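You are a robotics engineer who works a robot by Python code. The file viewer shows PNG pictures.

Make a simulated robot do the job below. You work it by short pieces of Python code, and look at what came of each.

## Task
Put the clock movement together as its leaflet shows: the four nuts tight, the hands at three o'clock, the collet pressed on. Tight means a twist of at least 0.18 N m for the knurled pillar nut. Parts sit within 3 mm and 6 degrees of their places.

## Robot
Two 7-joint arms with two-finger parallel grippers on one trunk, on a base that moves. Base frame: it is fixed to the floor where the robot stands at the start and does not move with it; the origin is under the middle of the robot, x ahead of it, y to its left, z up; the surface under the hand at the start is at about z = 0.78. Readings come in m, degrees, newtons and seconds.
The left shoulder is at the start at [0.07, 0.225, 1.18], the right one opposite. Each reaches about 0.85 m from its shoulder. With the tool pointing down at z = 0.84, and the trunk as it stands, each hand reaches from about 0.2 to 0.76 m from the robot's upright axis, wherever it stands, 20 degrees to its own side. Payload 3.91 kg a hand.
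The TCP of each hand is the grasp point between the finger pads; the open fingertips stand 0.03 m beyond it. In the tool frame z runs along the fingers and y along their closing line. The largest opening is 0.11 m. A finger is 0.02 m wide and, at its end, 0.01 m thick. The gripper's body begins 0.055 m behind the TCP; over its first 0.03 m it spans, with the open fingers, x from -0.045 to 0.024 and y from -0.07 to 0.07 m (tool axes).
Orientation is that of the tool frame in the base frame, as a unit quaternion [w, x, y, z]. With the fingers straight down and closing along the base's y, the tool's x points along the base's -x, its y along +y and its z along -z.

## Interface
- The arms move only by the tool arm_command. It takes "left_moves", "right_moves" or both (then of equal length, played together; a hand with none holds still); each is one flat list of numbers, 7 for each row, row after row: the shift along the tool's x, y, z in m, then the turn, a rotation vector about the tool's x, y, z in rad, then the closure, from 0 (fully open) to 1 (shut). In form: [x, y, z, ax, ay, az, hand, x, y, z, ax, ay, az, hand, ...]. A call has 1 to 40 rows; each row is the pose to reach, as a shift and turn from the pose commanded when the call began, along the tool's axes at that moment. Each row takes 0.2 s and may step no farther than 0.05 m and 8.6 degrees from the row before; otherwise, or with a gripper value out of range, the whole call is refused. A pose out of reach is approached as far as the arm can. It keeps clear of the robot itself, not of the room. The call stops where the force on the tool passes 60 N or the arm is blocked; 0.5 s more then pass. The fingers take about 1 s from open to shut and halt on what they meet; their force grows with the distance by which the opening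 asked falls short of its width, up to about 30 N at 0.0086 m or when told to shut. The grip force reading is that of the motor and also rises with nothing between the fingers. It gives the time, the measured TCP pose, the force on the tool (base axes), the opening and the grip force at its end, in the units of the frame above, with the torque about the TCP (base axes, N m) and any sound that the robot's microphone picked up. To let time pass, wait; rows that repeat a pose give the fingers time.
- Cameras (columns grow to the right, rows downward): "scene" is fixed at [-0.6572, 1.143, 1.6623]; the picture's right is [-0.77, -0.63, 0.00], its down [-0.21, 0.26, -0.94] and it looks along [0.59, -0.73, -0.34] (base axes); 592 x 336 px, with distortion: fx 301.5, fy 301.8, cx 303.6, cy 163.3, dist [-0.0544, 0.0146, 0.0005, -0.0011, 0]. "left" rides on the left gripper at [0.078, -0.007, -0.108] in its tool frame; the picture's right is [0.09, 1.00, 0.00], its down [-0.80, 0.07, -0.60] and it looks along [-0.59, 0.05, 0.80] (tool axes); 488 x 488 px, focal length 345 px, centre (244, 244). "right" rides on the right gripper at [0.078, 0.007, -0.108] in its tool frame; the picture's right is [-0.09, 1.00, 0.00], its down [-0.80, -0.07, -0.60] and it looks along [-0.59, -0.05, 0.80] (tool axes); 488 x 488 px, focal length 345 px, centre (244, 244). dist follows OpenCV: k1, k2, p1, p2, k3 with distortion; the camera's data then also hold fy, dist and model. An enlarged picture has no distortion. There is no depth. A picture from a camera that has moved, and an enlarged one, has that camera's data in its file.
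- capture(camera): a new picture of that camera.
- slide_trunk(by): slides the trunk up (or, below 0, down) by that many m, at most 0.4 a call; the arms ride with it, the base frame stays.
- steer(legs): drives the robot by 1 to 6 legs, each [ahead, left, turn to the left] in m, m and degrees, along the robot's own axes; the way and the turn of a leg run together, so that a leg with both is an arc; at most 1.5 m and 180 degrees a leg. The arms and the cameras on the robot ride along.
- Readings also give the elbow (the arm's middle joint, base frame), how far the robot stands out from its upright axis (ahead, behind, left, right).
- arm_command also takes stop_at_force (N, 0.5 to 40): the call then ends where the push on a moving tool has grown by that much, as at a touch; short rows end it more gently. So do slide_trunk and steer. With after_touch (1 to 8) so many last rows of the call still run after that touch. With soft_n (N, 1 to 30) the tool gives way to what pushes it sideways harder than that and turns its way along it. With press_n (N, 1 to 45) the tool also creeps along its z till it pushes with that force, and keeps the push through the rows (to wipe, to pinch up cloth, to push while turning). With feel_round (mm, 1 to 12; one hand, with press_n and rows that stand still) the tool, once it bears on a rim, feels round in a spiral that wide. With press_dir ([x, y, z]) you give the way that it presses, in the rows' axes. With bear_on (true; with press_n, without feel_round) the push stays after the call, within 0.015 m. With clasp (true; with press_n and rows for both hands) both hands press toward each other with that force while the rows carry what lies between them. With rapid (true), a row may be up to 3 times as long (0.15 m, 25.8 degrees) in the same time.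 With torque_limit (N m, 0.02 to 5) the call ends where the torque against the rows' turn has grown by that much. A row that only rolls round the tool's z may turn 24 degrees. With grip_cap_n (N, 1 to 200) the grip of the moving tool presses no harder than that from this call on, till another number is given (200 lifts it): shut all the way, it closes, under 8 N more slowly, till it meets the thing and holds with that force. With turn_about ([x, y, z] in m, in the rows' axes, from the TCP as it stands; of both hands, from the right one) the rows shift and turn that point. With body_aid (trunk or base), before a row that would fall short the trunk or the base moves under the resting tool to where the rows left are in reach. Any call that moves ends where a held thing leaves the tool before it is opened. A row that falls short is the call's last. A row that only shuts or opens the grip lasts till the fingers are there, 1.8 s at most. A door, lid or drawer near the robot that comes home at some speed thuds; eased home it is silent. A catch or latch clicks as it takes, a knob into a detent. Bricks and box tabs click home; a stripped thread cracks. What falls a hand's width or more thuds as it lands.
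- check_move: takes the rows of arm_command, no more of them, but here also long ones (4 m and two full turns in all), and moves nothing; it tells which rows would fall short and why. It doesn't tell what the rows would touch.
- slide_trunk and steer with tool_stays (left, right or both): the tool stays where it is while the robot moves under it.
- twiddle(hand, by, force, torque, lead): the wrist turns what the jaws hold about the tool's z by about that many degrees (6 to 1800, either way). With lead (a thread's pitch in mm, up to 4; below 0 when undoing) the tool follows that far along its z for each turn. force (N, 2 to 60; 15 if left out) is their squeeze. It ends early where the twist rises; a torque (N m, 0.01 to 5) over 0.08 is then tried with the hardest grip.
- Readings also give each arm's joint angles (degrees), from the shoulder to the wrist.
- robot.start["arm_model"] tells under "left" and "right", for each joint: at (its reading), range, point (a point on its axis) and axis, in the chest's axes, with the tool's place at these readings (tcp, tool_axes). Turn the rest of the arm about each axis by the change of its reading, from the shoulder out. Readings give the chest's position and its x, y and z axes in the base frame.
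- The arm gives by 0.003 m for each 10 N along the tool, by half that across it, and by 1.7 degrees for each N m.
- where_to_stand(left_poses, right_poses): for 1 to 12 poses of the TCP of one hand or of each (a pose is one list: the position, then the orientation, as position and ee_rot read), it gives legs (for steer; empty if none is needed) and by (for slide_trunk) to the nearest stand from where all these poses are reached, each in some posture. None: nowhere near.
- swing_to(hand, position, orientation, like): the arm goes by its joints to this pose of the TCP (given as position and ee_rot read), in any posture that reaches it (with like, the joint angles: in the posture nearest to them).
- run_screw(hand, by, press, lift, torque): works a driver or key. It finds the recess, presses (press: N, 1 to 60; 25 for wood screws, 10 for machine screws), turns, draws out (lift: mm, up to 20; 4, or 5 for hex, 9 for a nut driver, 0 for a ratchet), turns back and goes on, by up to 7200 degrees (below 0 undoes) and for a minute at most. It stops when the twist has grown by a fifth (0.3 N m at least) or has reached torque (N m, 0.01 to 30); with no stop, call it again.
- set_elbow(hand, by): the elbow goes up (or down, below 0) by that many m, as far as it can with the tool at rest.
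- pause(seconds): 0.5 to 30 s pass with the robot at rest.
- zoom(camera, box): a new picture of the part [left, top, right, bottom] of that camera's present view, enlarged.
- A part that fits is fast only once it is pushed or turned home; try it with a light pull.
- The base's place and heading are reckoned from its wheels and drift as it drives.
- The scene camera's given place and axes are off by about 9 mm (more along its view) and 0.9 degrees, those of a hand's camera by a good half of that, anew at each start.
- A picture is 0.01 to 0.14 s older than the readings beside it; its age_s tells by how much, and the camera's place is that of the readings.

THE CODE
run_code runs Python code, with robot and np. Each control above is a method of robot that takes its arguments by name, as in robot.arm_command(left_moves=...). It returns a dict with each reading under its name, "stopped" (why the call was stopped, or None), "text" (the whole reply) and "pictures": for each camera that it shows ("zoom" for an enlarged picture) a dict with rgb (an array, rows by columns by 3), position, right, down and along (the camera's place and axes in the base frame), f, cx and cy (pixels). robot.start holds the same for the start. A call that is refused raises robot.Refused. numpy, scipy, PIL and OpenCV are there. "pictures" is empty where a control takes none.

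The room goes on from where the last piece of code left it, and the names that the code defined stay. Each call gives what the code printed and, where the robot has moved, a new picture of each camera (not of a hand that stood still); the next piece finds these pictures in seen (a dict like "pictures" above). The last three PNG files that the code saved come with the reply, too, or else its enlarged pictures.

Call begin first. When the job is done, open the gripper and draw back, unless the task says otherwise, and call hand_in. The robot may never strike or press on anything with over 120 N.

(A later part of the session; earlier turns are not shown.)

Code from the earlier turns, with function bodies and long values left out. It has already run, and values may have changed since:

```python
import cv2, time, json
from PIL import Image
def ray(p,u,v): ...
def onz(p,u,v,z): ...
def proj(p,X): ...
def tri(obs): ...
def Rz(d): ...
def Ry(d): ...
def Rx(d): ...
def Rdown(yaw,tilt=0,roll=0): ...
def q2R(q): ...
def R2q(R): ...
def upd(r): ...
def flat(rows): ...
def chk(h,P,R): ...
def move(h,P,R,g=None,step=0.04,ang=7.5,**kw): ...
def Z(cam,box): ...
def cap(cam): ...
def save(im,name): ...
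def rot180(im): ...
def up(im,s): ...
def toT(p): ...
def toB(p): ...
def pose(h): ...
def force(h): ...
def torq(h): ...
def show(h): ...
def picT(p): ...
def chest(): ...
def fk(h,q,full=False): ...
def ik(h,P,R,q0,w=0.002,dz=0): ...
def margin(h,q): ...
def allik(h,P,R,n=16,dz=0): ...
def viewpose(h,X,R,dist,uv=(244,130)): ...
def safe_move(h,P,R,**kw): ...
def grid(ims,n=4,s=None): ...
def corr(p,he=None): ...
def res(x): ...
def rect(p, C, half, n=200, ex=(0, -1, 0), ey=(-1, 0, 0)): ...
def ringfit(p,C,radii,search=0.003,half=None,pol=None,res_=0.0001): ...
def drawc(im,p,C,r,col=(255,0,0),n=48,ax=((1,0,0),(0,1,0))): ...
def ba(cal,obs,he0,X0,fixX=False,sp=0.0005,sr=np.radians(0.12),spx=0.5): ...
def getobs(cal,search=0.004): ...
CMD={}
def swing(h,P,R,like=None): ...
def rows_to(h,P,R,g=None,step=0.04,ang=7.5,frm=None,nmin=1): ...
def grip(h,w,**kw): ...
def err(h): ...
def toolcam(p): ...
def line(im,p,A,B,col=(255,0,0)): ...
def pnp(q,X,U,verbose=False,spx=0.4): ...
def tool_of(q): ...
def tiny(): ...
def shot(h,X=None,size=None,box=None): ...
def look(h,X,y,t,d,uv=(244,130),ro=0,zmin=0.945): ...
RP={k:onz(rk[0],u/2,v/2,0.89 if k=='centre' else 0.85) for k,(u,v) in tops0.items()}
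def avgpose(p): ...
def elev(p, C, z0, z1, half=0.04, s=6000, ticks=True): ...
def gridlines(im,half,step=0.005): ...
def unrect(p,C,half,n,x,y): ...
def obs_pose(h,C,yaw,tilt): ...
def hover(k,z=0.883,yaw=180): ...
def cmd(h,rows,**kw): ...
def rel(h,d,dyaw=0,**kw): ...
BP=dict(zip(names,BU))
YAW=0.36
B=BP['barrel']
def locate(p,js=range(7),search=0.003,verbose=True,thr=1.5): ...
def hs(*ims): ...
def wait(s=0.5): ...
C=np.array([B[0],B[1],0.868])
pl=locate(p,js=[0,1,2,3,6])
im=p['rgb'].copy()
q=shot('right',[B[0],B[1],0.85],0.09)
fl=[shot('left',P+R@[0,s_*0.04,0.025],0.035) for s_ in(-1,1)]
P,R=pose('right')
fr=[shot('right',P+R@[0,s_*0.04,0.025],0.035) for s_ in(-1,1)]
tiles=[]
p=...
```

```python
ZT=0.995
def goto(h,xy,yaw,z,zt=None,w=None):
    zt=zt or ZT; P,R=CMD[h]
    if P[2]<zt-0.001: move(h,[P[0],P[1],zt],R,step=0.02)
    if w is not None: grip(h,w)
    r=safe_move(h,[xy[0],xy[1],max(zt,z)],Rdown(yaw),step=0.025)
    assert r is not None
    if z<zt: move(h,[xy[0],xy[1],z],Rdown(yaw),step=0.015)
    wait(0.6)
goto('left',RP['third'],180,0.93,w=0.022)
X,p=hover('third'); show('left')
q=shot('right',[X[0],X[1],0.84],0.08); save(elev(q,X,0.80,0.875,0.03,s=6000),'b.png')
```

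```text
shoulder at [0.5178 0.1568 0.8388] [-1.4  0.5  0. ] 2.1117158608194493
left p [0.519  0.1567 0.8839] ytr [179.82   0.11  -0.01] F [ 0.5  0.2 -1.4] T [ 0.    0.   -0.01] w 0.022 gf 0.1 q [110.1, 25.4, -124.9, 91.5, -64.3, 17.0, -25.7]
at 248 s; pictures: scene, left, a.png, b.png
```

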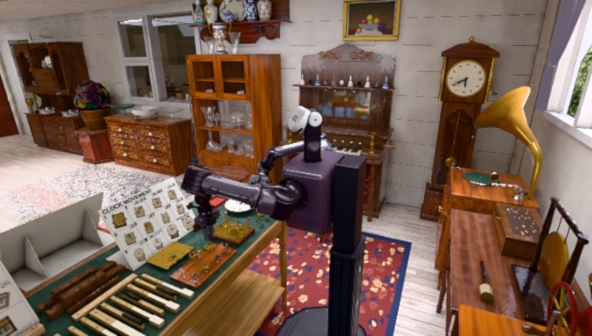

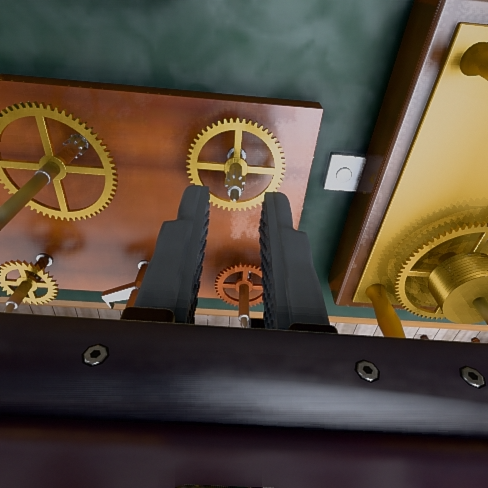

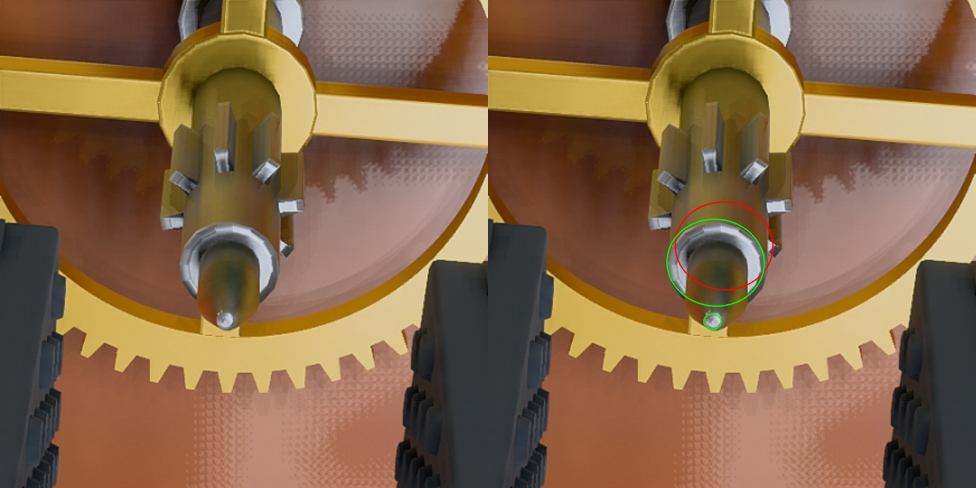

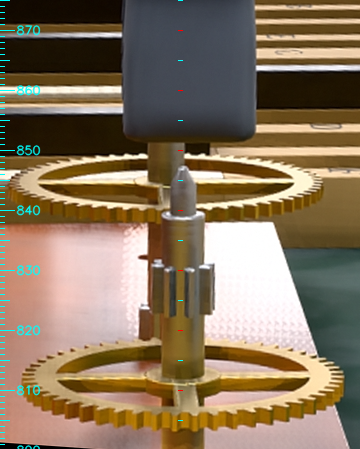

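```python
def pick(k,xy,zg,yaw=180,cap_=20,w=None):
    if w: grip('left',w)
    move('left',[xy[0],xy[1],CMD['left'][0][2]],Rdown(yaw))
    r=move('left',[xy[0],xy[1],zg],Rdown(yaw),step=0.004,stop_at_force=3); wait(0.5); show('left')
    assert not r['stopped']
    p0=shot('left',[xy[0],xy[1],0.825],0.07)
    grip('left',0.0,grip_cap_n=cap_); wait(0.5); show('left')
    rel('left',[0,0,0.02],step=0.003,stop_at_force=8); wait(0.6); show('left')
    p=shot('left',[xy[0],xy[1],0.845],0.07)
    save(hs(p0['rgb'],p['rgb']),'a.png')
pick('third',[X[0]+0.0006,X[1]],0.848)
```

```text
left p [0.5193 0.1564 0.8489] ytr [179.82   0.11  -0.01] F [ 0.3 -0.6 -0.1] T [ 0.01  0.02 -0.02] w 0.022 gf 0.1 q [105.9, 24.9, -125.9, 89.9, -61.6, 14.0, -26.1]
left p [0.5197 0.1564 0.8489] ytr [179.82   0.01   0.11] F [-0.6  0.9 -0.6] T [ 0.01 -0.    0.  ] w 0.0077 gf 21.4 q [105.8, 25.0, -125.9, 89.9, -61.5, 13.8, -26.2]
left p [0.5185 0.1574 0.8682] ytr [179.95   0.01   0.11] F [ 0.5  0.4 -0.3] T [0.01 0.01 0.02] w 0.0077 gf 21.2 q [108.0, 25.7, -124.9, 91.1, -63.4, 15.2, -26.1]
at 256 s; pictures: scene, left, a.png
```

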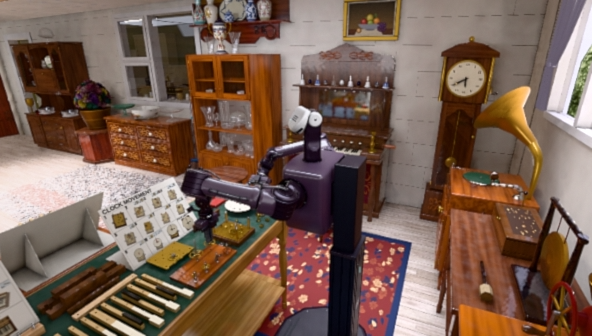

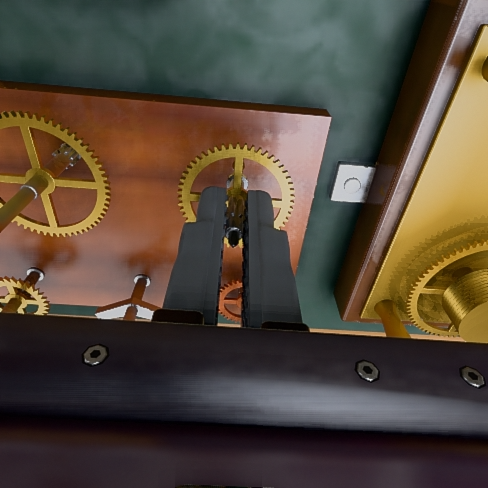

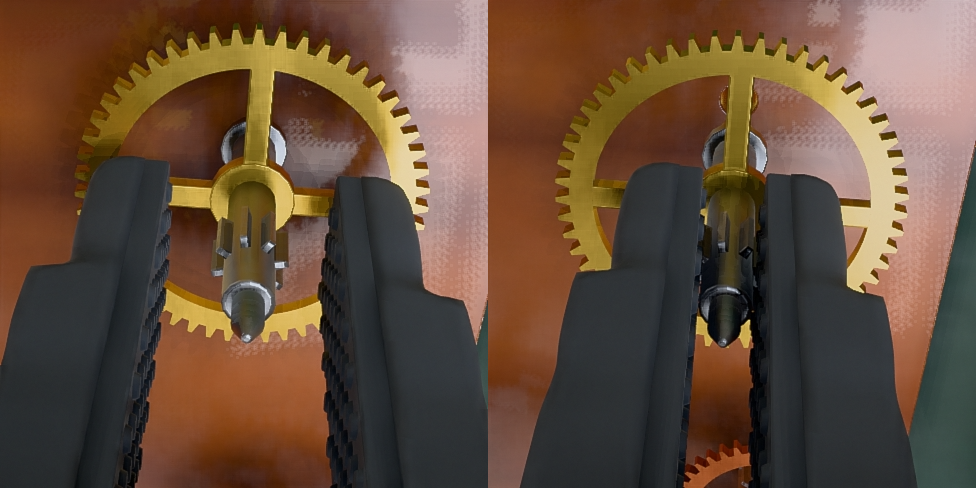

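```python
ZB=0.8238
def above(k,zg,yaw=180,gap=0.004,off=(0,0),js=range(7),zhi=None):
    B=BP[k]; z=ZB+(zg-0.784)+gap
    goto('left',[B[0]+off[0],B[1]+off[1]],yaw+YAW,zhi or z+0.06)
    r=move('left',[B[0]+off[0],B[1]+off[1],z],Rdown(yaw+YAW),step=0.005,stop_at_force=3); wait(0.7); show('left')
    return checkins(k,js)
def checkins(k,js=range(7)):
    B=BP[k]
    p=shot('left',[B[0],B[1],0.83],0.05); im=p['rgb'].copy()
    try:
        pl=locate(shot('left',[B[0]+0.01,B[1],0.83],0.15),js=js); print('tool',tool_of(pl)[0],'cmd',CMD['left'][0],'bush',B)
    except Exception as e: print('no locate',e)
    q=shot('right',[B[0],B[1],0.845],0.085)
    save(hs(elev(q,B,0.81,0.88,0.03,s=9000),im),'a.png'); return p,q
p,q=above('third',0.848)
```

```text
left p [ 0.5307 -0.0255  0.8933] ytr [-179.6     0.24    0.08] F [ 1.  -0.2  0.5] T [ 0.01  0.02 -0.02] w 0.0077 gf 21.2 q [105.9, -4.6, -121.3, 69.0, -65.1, 25.9, -14.8]
pnp 3 [-0.53  0.38  0.01] [0.01 0.02 0.  ] rms 0.11
tool [ 0.5301 -0.0256  0.8925] cmd [ 0.5311 -0.026   0.8918] bush [ 0.5311 -0.026   0.8243]
at 265 s; pictures: scene, left, a.png
```

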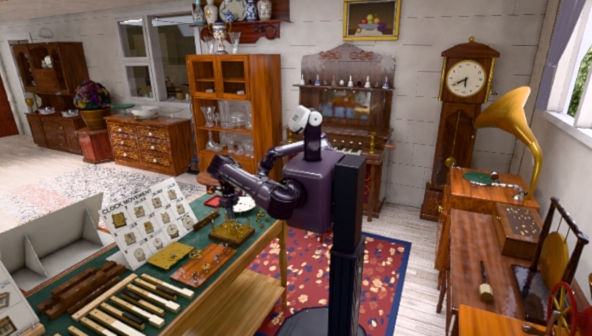

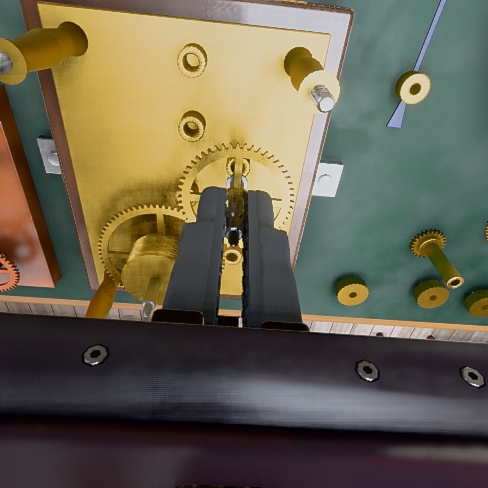

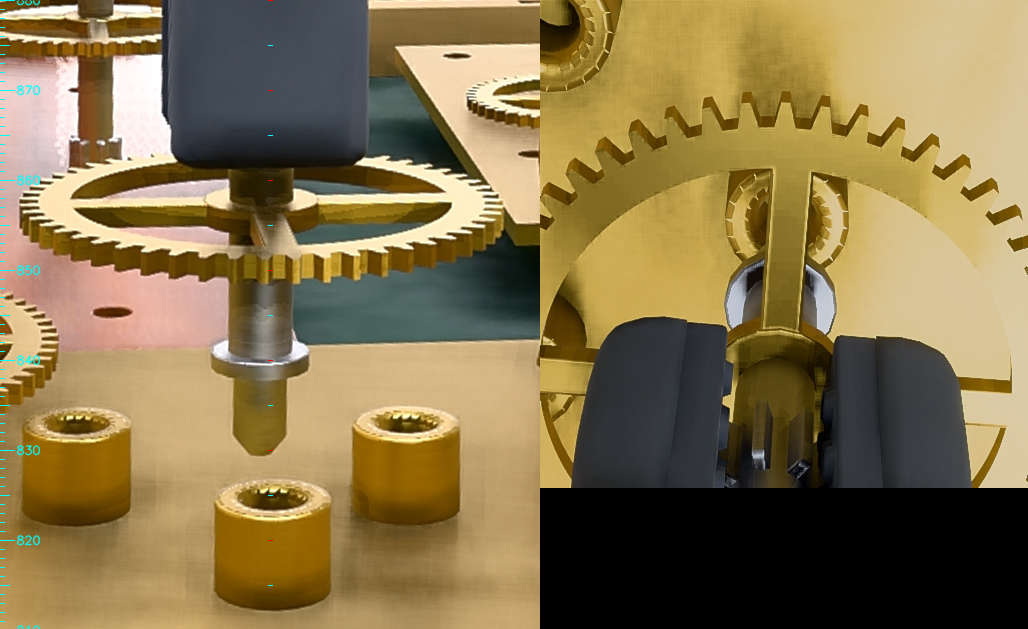

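```python
def insert(k,zg,d=(0,0),f=3.0,extra=0.003):
    B=BP[k]
    if np.any(d): rel('left',[d[0],d[1],0]); wait(0.7)
    zs=ZB+(zg-0.794); P,R=CMD['left']
    r=move('left',[P[0],P[1],zs-extra],R,step=0.001,stop_at_force=f); wait(0.6); show('left'); print('seat expected',round(zs,4),'at',CMD['left'][0][2].round(4))
    q=shot('right',[B[0],B[1],0.845],0.085); p=shot('left',[B[0],B[1],0.84],0.07)
    save(hs(elev(q,B,0.81,0.88,0.035,s=7000),p['rgb']),'a.png'); return CMD['left'][0][2]-zs
def release(k,w=0.016,upz=0.04):
    B=BP[k]; grip('left',w); wait(0.5); show('left'); r=rel('left',[0,0,upz],step=0.004,stop_at_force=3); wait(0.6)
    q=shot('right',[B[0],B[1],0.85],0.09); p=shot('left',[B[0]+0.005,B[1],0.84],0.13)
    save(hs(elev(q,B,0.81,0.885,0.04,s=6500),p['rgb']),'b.png')
dz=insert('third',0.848,(0.0014,0))
if abs(dz)<0.002: release('third',0.018)
```

```text
STOPPED: stopped in row 18 (left hand): the force on the tool changed by as much as was asked; the commanded pose now lies on the row's line, as far along as the tool go
left p [ 0.5309 -0.0259  0.8801] ytr [-179.6     0.13    0.1 ] F [ 1.6 -0.  -0.7] T [-0.03 -0.05  0.  ] w 0.0077 gf 20.9 q [104.1, -5.1, -122.1, 67.8, -64.2, 25.0, -15.1]
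seat expected 0.8778 at 0.8803
at 271 s; pictures: scene, left, a.png
```

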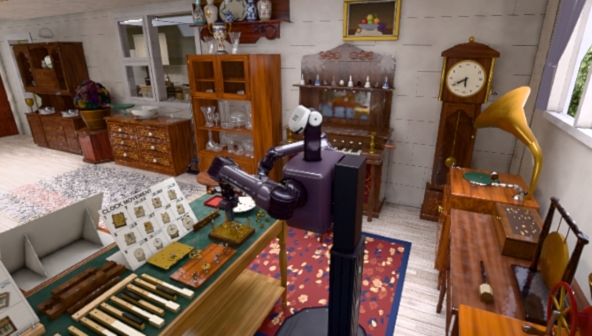

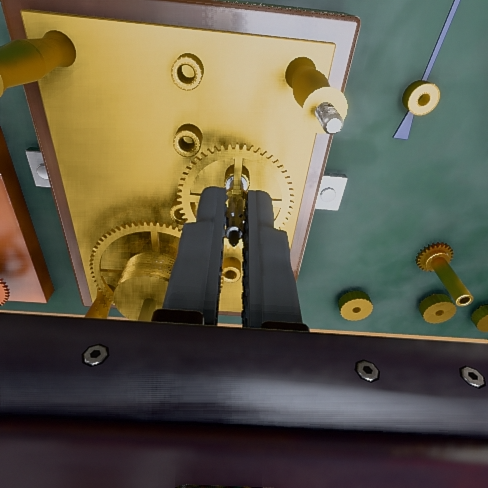

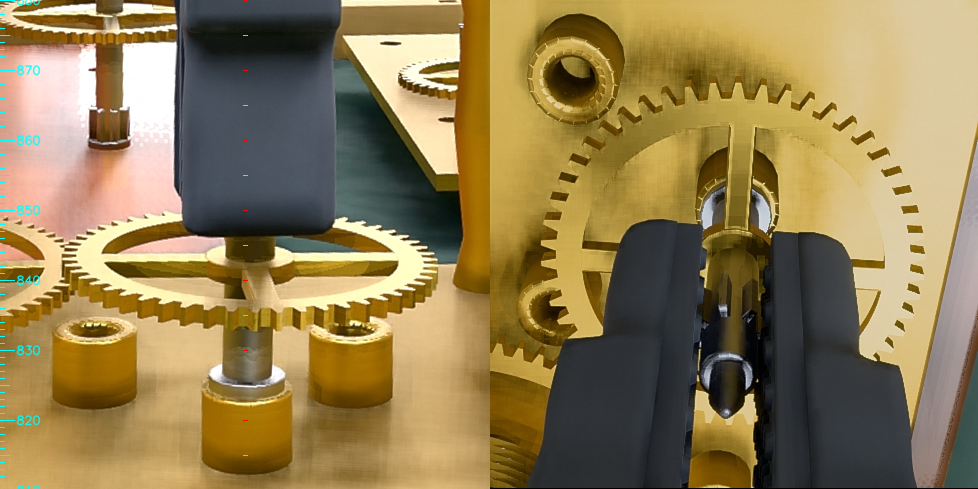

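```python
release('third',0.018)
RP['escape'][:2]=[0.427,0.288]
goto('left',RP['escape'],180,0.93,w=0.018)
X,p=hover('escape'); show('left')
```

```text
left p [ 0.532  -0.0249  0.8791] ytr [-179.6     0.13    0.1 ] F [ 1.  -0.3 -0.7] T [0.01 0.03 0.01] w 0.0185 gf 0.1 q [104.1, -5.1, -122.1, 67.7, -64.1, 25.0, -15.1]
shoulder at [0.4256 0.288  0.8388] [-1.4  0.   0. ] 2.061250746262405
left p [0.4268 0.2868 0.8812] ytr [179.93   0.13   0.1 ] F [ 0.4 -0.6 -0.6] T [-0.01  0.01  0.04] w 0.0185 gf 0.1 q [117.3, 55.6, -130.4, 114.0, -68.9, 6.3, -35.9]
at 285 s; pictures: scene, left, b.png, a.png
```

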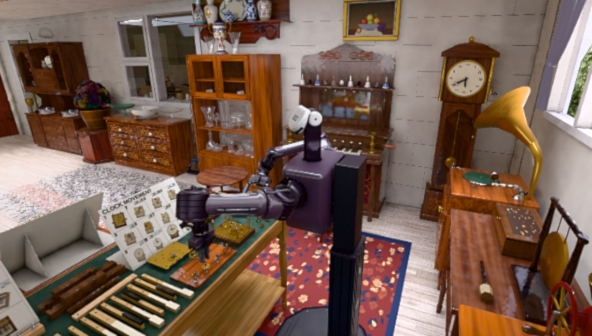

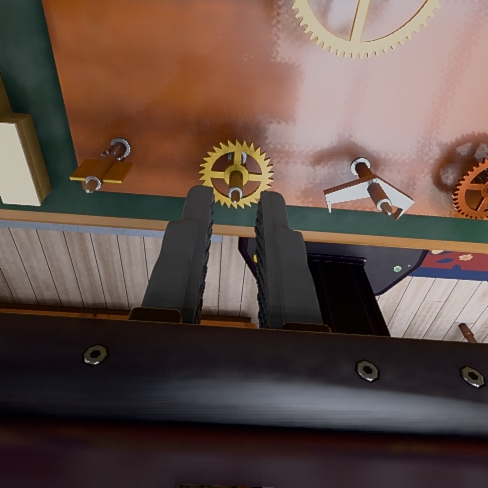

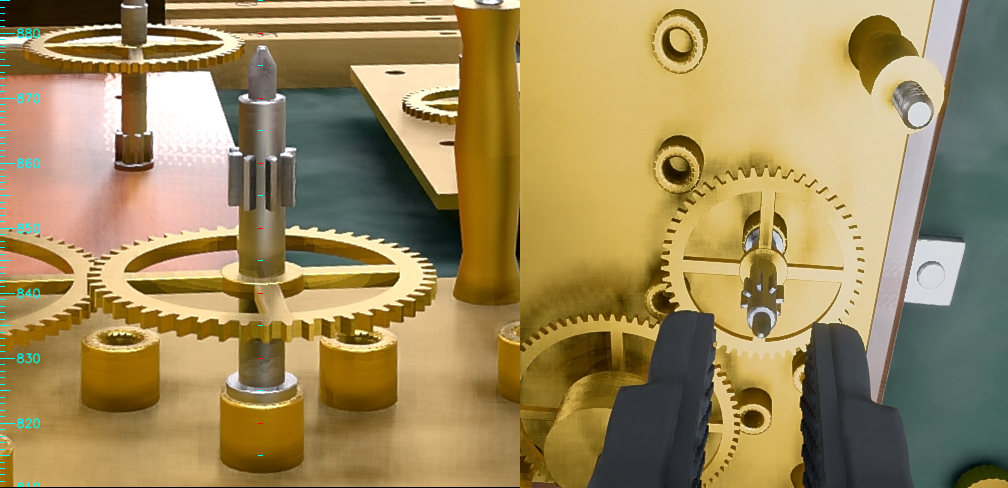

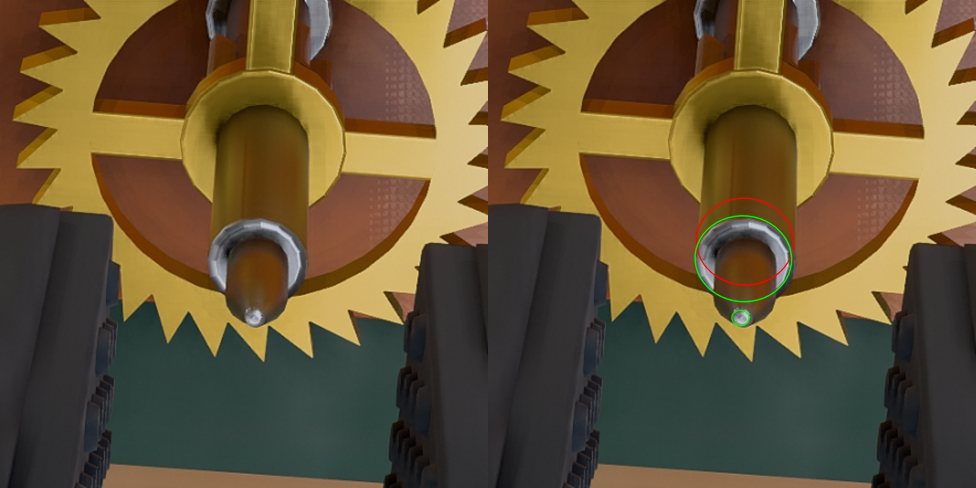

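```python
pick('escape',[X[0]+0.0007,X[1]],0.8535)
save(np.array(Image.open('a.png')),'c.png')
dv=BP['escape'][:2]-BP['third'][:2]; dv/=np.linalg.norm(dv)
p,q=above('escape',0.8535,gap=0.0015,off=dv*0.002+[0.0005,0],js=[0,3,5,6])
```

```text
left p [0.4259 0.2883 0.8521] ytr [179.95   0.24   0.08] F [-0.2  0.3 -0.7] T [-0.02 -0.03  0.02] w 0.0185 gf 0.1 q [111.2, 56.3, -127.8, 112.6, -68.0, 2.8, -37.2]
left p [0.4262 0.2884 0.8518] ytr [179.82   0.01   0.11] F [-0.9 -0.2 -0.6] T [-0.05  0.03  0.01] w 0.0058 gf 18.0 q [111.1, 56.5, -127.8, 112.6, -67.8, 2.7, -37.4]
left p [0.4253 0.288  0.8711] ytr [179.82  -0.1    0.13] F [-0.7  0.1 -0.3] T [-0.03  0.03  0.  ] w 0.0058 gf 18.4 q [113.6, 57.4, -126.4, 113.8, -70.7, 4.4, -37.0]
left p [0.5512 0.0007 0.8941] ytr [-179.6    -0.13   -0.1 ] F [-0.1 -0.3 -0.2] T [ 0.04 -0.   -0.02] w 0.0058 gf 18.8 q [106.5, -2.7, -123.4, 67.1, -64.8, 27.4, -18.6]
pnp 2 [ 0.76 -0.41 -1.36] [ 0.02 -0.07 -0.01] rms 0.2
tool [ 0.5516 -0.      0.8931] cmd [0.5508 0.0008 0.8948] bush [ 0.5491 -0.0008  0.8243]
at 303 s; pictures: scene, left, c.png, a.png
```

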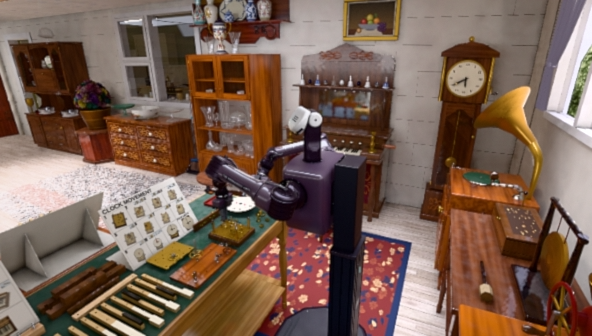

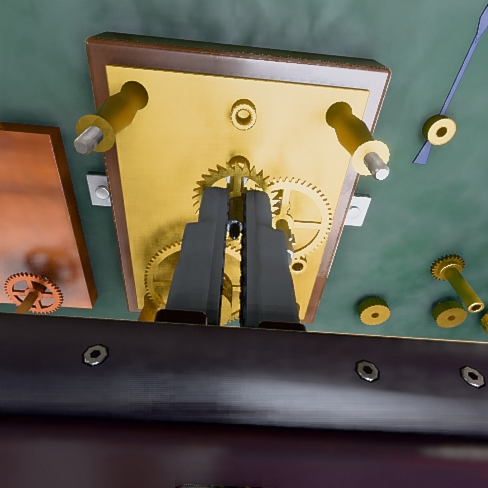

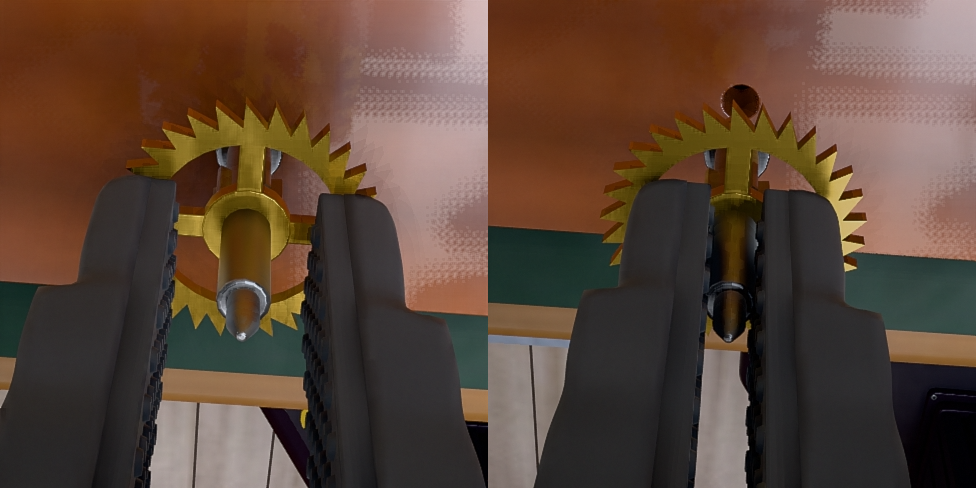

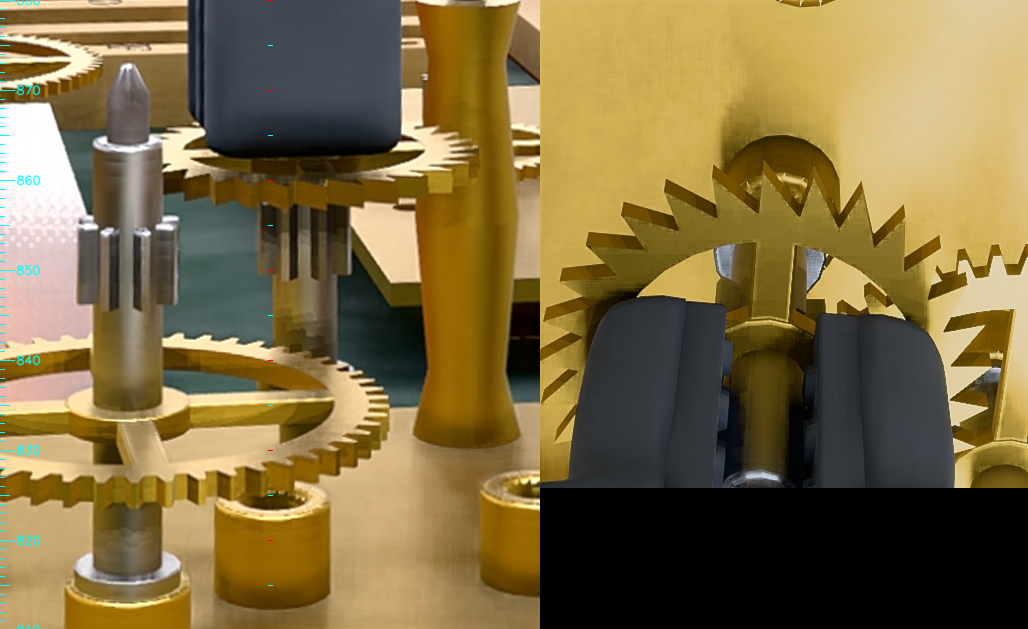

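```python
rel('left',[-0.0035,-0.001,-0.0005],step=0.001,stop_at_force=2.5); wait(0.8); show('left')
p,q=checkins('escape',js=[0,3,5,6])
```

```text
left p [ 0.5479 -0.0006  0.8928] ytr [-179.6    -0.13   -0.1 ] F [-0.   0.6 -0.9] T [0.03 0.01 0.03] w 0.0058 gf 18.5 q [107.5, -2.5, -124.2, 69.0, -63.5, 27.8, -17.0]
pnp 2 [-0.04  0.37 -0.91] [ 0.04 -0.04 -0.02] rms 0.18
tool [ 0.5473 -0.0001  0.8925] cmd [ 0.5473 -0.0002  0.8943] bush [ 0.5491 -0.0008  0.8243]
at 306 s; pictures: scene, left, a.png
```

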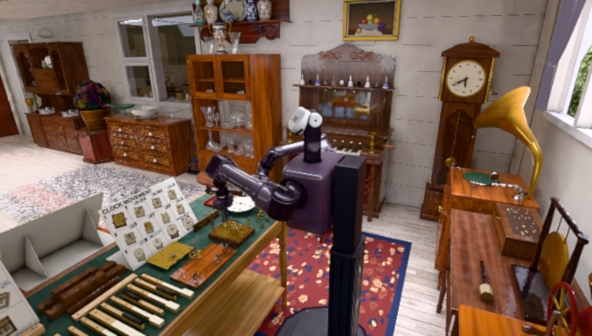

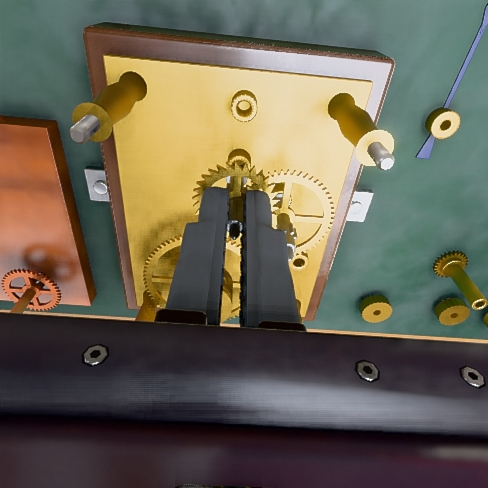

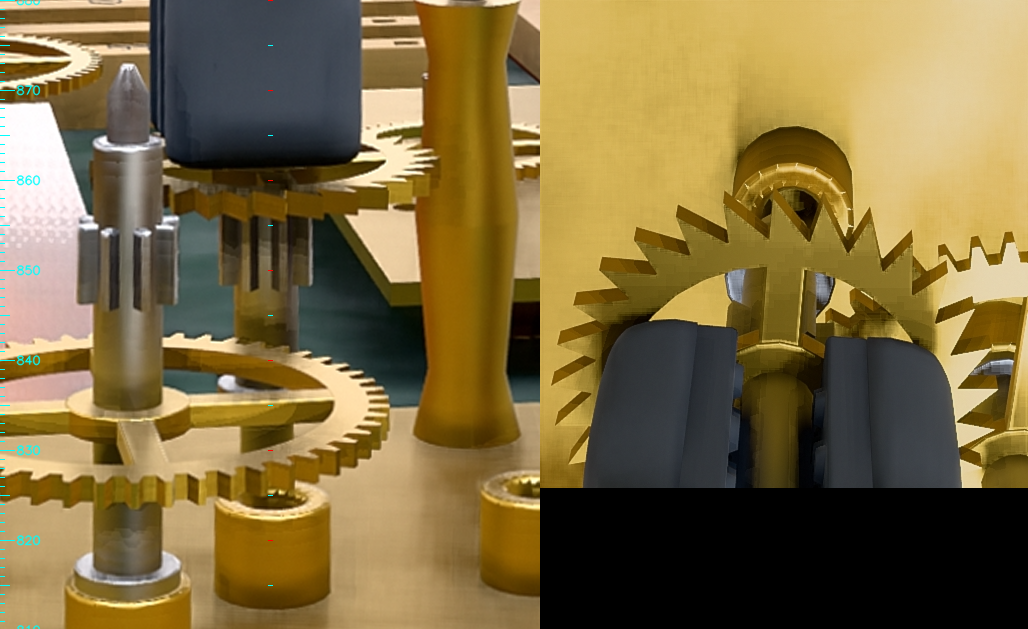

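```python
dz=insert('escape',0.8535,(0.0004,-0.0008))
if abs(dz)<0.002: release('escape',0.015)
```

```text
STOPPED: stopped in row 15 (left hand): the force on the tool changed by as much as was asked; the commanded pose now lies on the row's line, as far along as the tool go
left p [ 0.5476 -0.0014  0.8823] ytr [-179.83   -0.      0.  ] F [0.3 0.6 0.6] T [ 0.06 -0.01 -0.01] w 0.0058 gf 18.1 q [106.1, -2.9, -124.6, 68.0, -62.8, 27.4, -17.2]
seat expected 0.8833 at 0.8822
left p [ 0.5473 -0.0001  0.8828] ytr [-179.83   -0.      0.  ] F [0.  0.1 0. ] T [ 0.04 -0.    0.01] w 0.0149 gf 0.0 q [106.1, -2.7, -124.6, 68.2, -62.8, 27.3, -17.2]
at 315 s; pictures: scene, left, a.png, b.png
```

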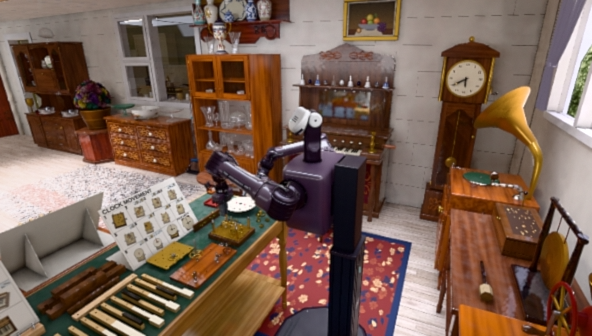

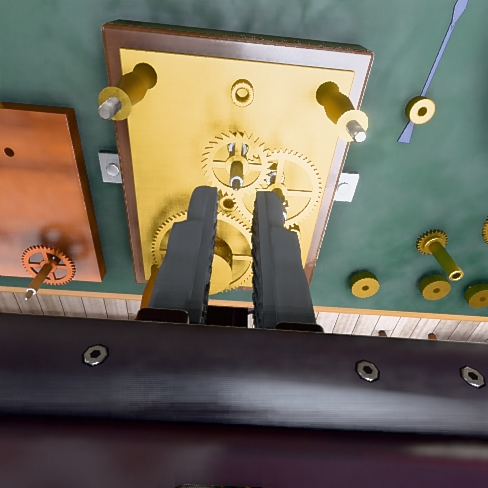

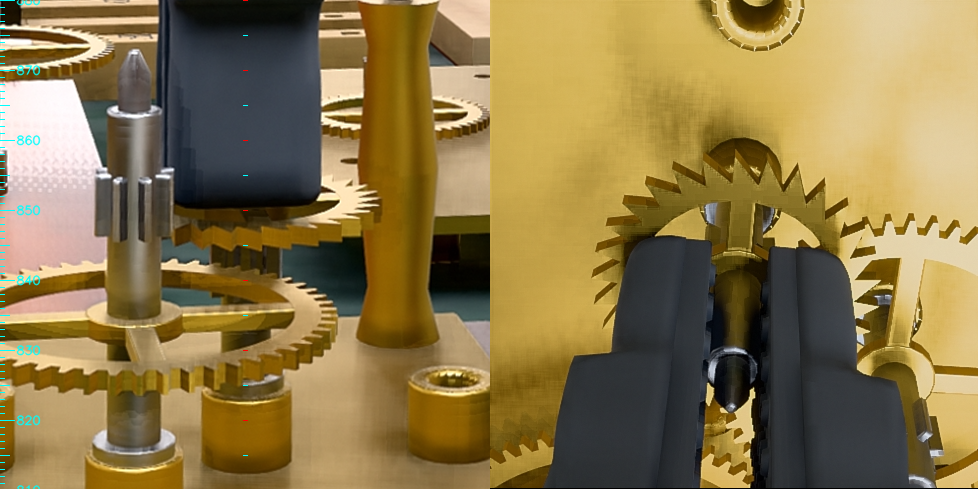

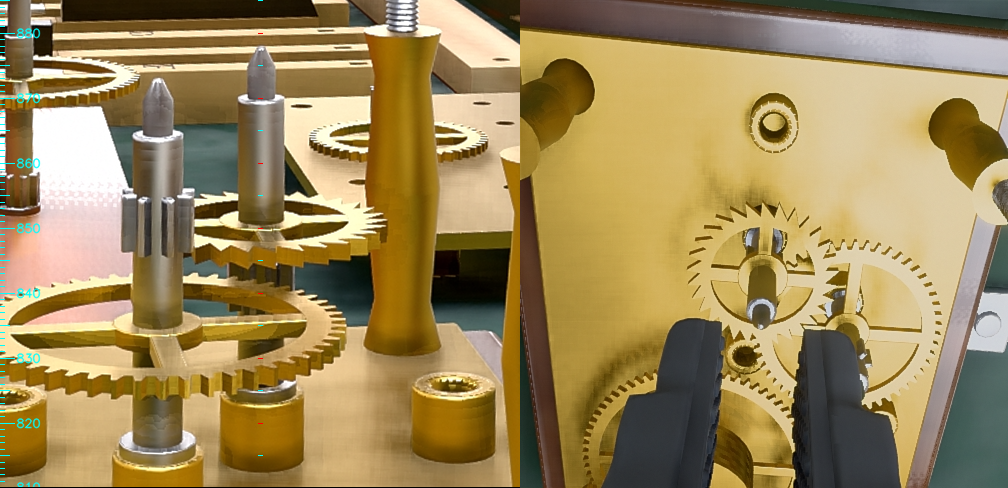

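```python
RP['copper'][:2]=[0.428,0.144]
goto('left',RP['copper'],180,0.93,w=0.018)
X,p=hover('copper'); show('left'); save(np.array(Image.open('a.png')),'b.png')
assert np.linalg.norm(X[:2]-RP['copper'][:2])<0.0029
pick('copper',[X[0]+0.001,X[1]],0.8535)
save(np.array(Image.open('a.png')),'c.png')
p,q=above('copper',0.8535,gap=0.003,js=[3,6])
```

```text
shoulder at [0.4276 0.1433 0.8388] [-0.4 -0.7  0. ] 2.260258511419399
left p [0.4287 0.144  0.884 ] ytr [-179.71    0.14    0.21] F [-0.4 -0.3  0.1] T [ 0.01 -0.02  0.01] w 0.018 gf 0.1 q [114.0, 31.7, -124.0, 113.1, -63.7, 10.6, -11.9]
left p [0.4283 0.1438 0.8532] ytr [-179.71    0.16    0.33] F [ 0.7  0.1 -0.5] T [ 0.01 -0.    0.01] w 0.018 gf 0.0 q [110.7, 29.9, -126.6, 111.2, -60.3, 7.5, -12.3]
left p [0.4283 0.144  0.8535] ytr [179.93   0.21  -0.14] F [ 0.1 -0.1  1.7] T [ 0.01  0.02 -0.04] w 0.0061 gf 18.3 q [110.7, 29.6, -126.6, 111.0, -60.6, 7.7, -12.5]
left p [0.4291 0.1429 0.8732] ytr [179.93   0.21  -0.14] F [-0.   0.2 -0.4] T [-0.01  0.    0.01] w 0.0061 gf 18.2 q [113.0, 30.5, -125.2, 112.2, -62.5, 9.7, -12.2]
left p [ 0.4693 -0.0266  0.897 ] ytr [-179.71   -0.21    0.14] F [ 0.5 -0.5 -0.2] T [-0.01  0.01 -0.03] w 0.0061 gf 18.2 q [109.6, 0.4, -117.6, 86.3, -64.3, 20.9, -3.7]
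pnp 1 [ 0.26 -0.28 -0.05] [-0.01 -0.01 -0.  ] rms 0.04
tool [ 0.4693 -0.0275  0.8962] cmd [ 0.4694 -0.0276  0.8963] bush [ 0.4694 -0.0276  0.8243]
at 340 s; pictures: scene, left, b.png, c.png, a.png
```

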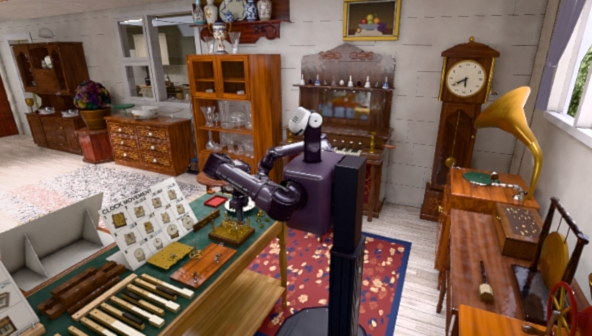

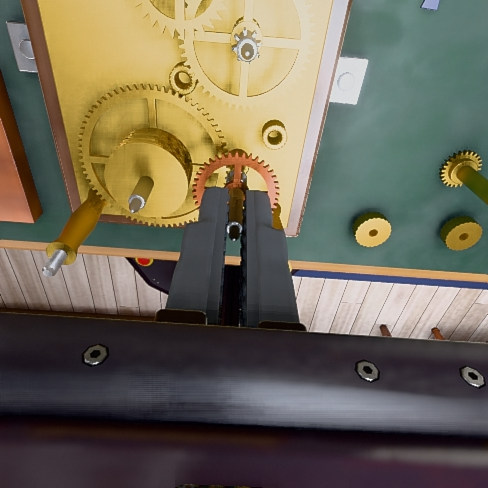

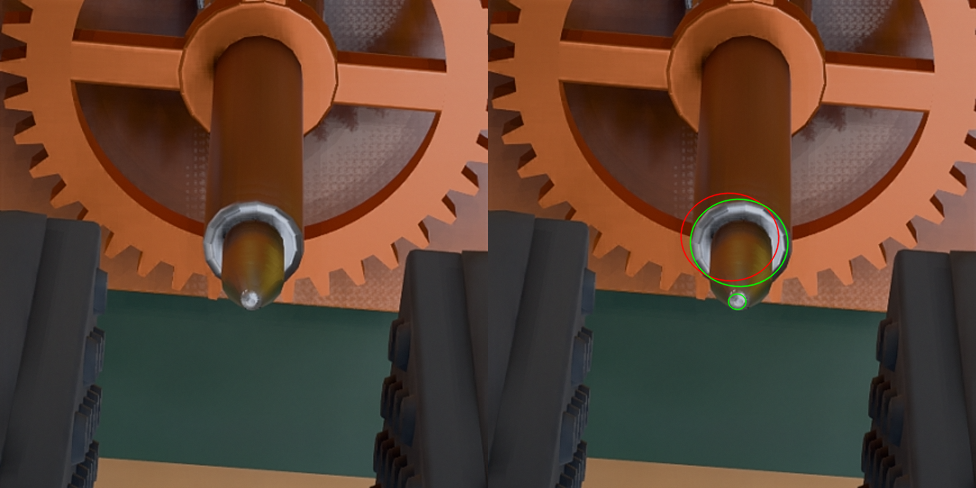

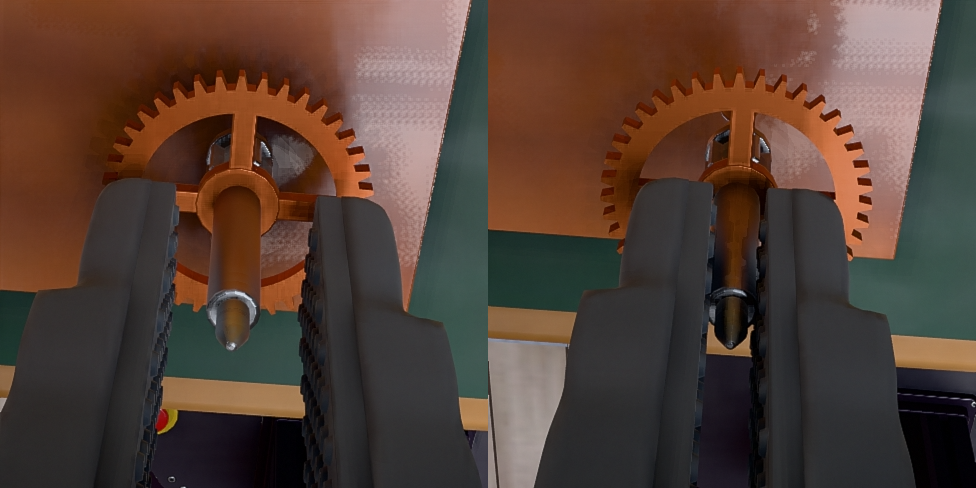

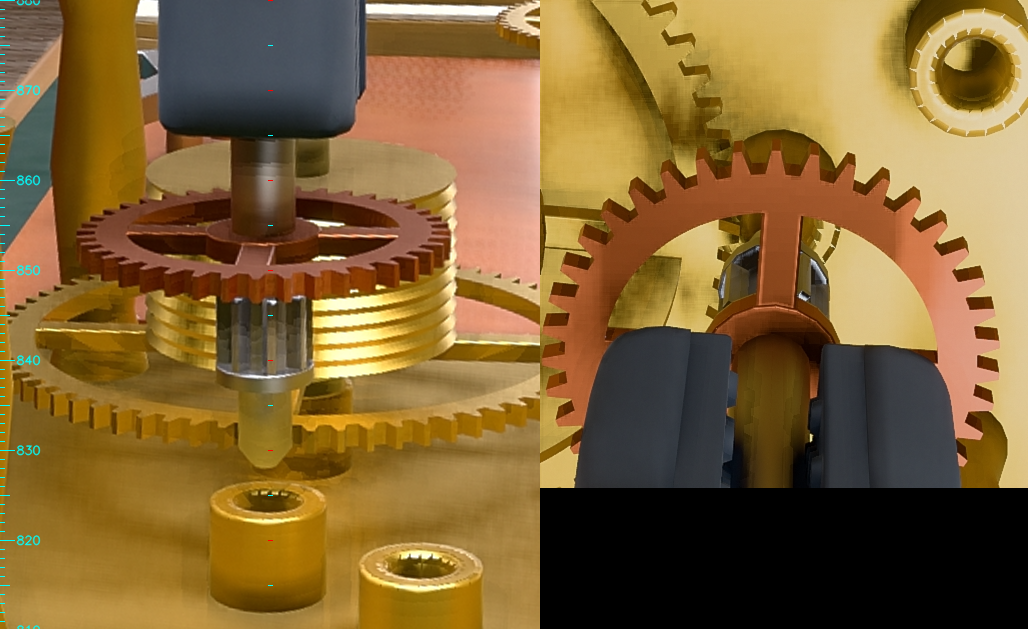

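```python
dz=insert('copper',0.8535,(0.0004,0))
if abs(dz)<0.002: release('copper',0.015)
```

```text
STOPPED: stopped in row 16 (left hand): the force on the tool changed by as much as was asked; the commanded pose now lies on the row's line, as far along as the tool go
left p [ 0.4698 -0.028   0.8829] ytr [-179.71   -0.1     0.13] F [-0.4  1.3  0.3] T [0.06 0.02 0.01] w 0.0061 gf 18.4 q [108.0, -0.1, -118.4, 85.4, -63.5, 19.8, -3.9]
seat expected 0.8833 at 0.8829
left p [ 0.471  -0.0279  0.8816] ytr [-179.71   -0.21    0.14] F [ 0.5 -0.4  0.6] T [ 0.   -0.03 -0.01] w 0.0153 gf 0.2 q [108.0, -0.1, -118.4, 85.3, -63.5, 19.8, -4.1]
at 350 s; pictures: scene, left, a.png, b.png
```

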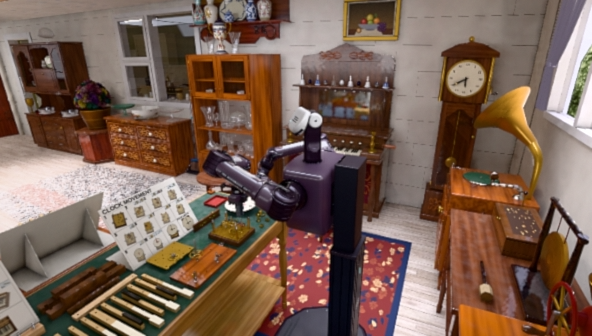

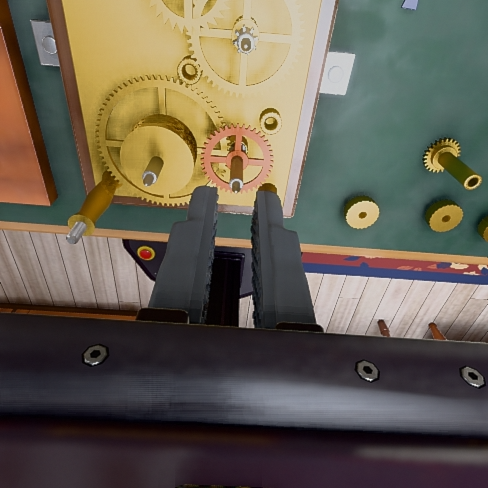

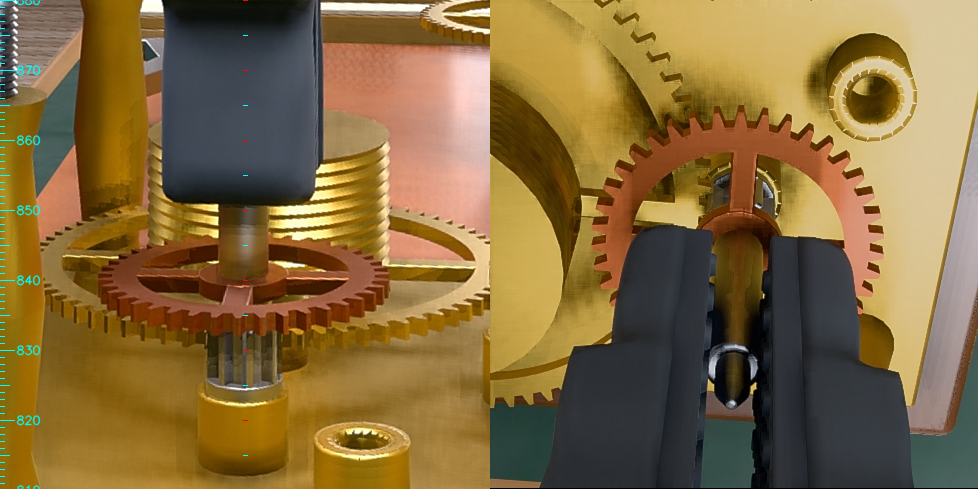

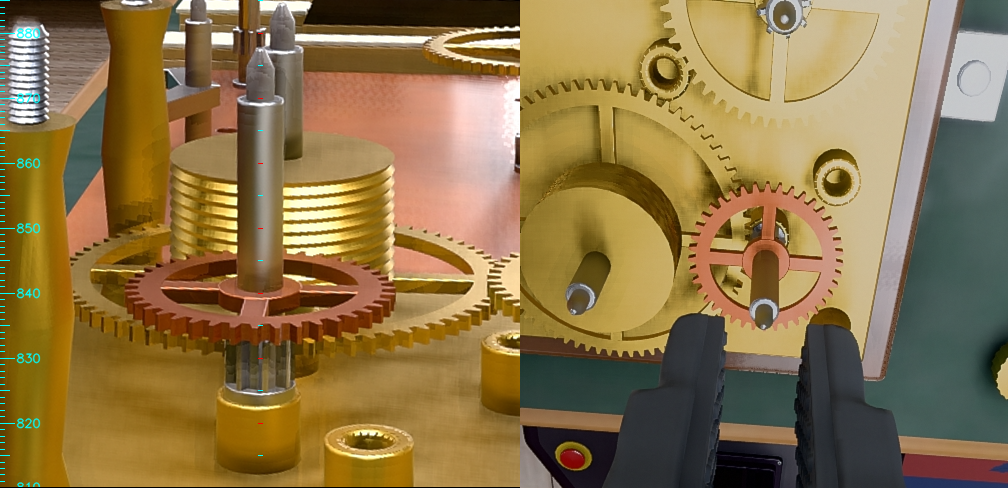

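```python
RP['anchor'][:2]=[0.4275,0.216]
goto('left',RP['anchor'],180,0.93,w=0.018)
pa=shot('left',[0.4275,0.216,0.821],0.07)
X,p=hover('anchor'); show('left')
save(gridlines(rect(pa,[X[0],X[1],0.821],0.03,720),0.03),'b.png')
```

```text
shoulder at [0.427  0.215  0.8388] [-0.5 -1.   0. ] 2.088146663112383
left p [0.4265 0.2171 0.8831] ytr [179.82   0.13   0.1 ] F [-0.9  0.9  0.2] T [-0.01  0.   -0.02] w 0.0179 gf 0.0 q [114.8, 45.1, -125.8, 115.4, -67.5, 7.8, -23.6]
at 359 s; pictures: scene, left, a.png, b.png
```

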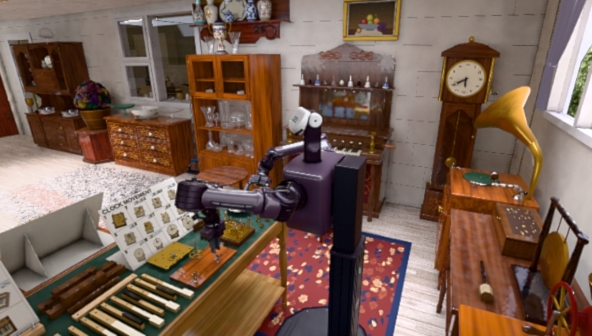

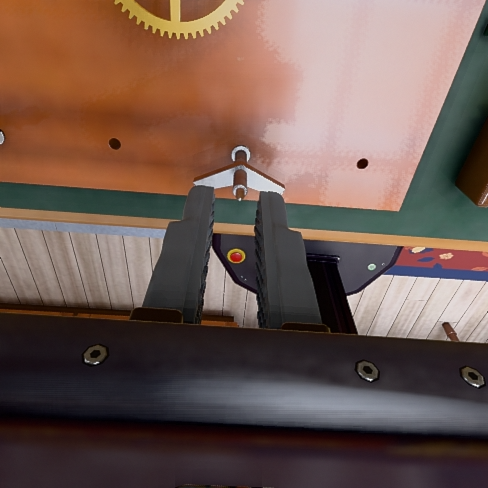

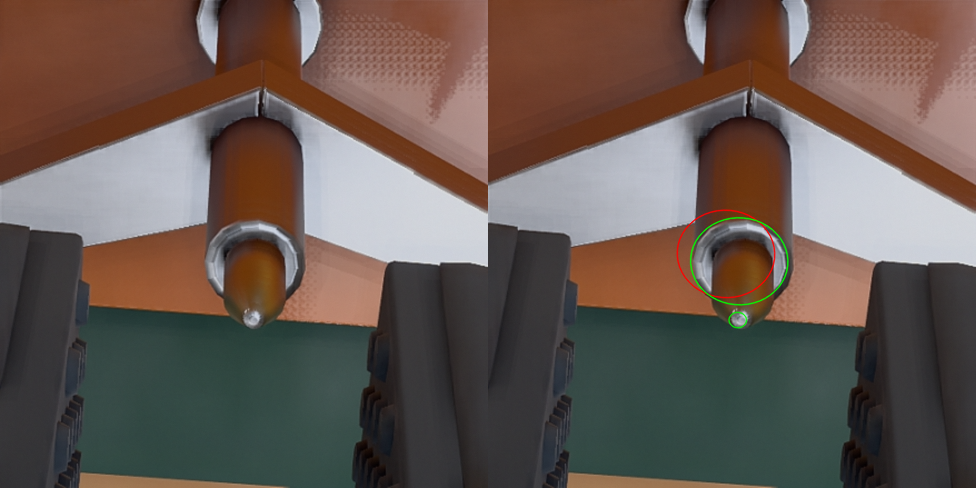

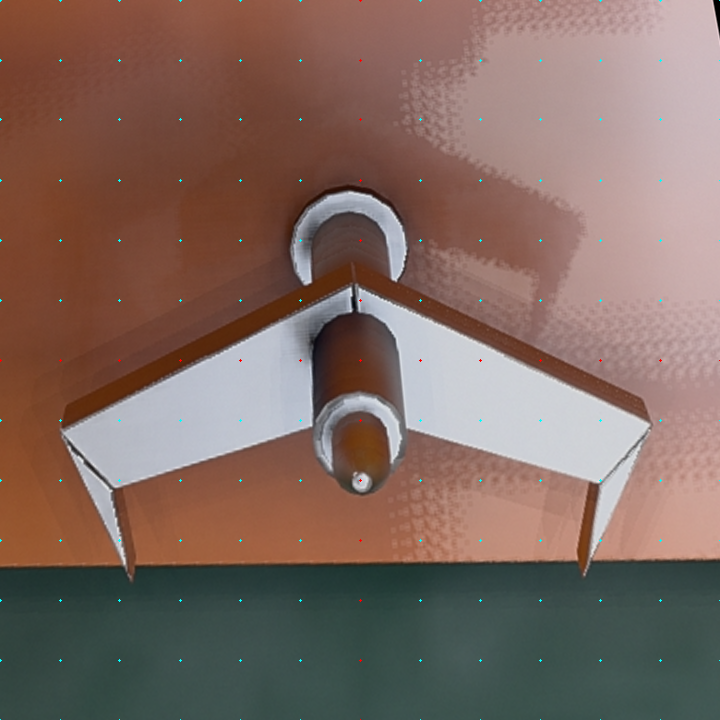

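```python
pick('anchor',[X[0]+0.001,X[1]],0.8548)
save(np.array(Image.open('a.png')),'c.png')
p,q=above('anchor',0.8548,gap=0.003,js=[0],zhi=0.95)
```

```text
left p [0.4294 0.2143 0.8552] ytr [179.82   0.13   0.1 ] F [ 0.  -0.3  0. ] T [-0.01 -0.03 -0.01] w 0.0179 gf 0.0 q [110.7, 43.7, -126.7, 113.4, -64.8, 4.8, -24.2]
left p [0.4288 0.214  0.8551] ytr [179.93  -0.14  -0.21] F [0.3 0.8 0.1] T [ 0.12 -0.01  0.  ] w 0.0061 gf 18.5 q [110.7, 43.7, -126.6, 113.7, -64.9, 4.3, -23.8]
left p [0.4279 0.2147 0.8754] ytr [179.82  -0.13  -0.1 ] F [-0.3 -0.2 -0.7] T [-0.04  0.01 -0.02] w 0.0061 gf 18.3 q [113.0, 44.5, -125.2, 114.8, -67.1, 6.5, -23.5]
left p [ 0.5789 -0.0011  0.8989] ytr [-179.6     0.08   -0.24] F [-0.5  0.1 -0.4] T [ 0.02 -0.01 -0.02] w 0.0061 gf 18.4 q [104.9, -6.9, -125.5, 56.3, -66.5, 32.1, -24.4]
pnp 1 [ 0.39 -0.   -0.17] [-0.   -0.01 -0.  ] rms 0.04
tool [ 0.5794 -0.0009  0.898 ] cmd [ 0.5791 -0.0006  0.8976] bush [ 0.5791 -0.0006  0.8243]
at 376 s; pictures: scene, left, c.png, a.png
```

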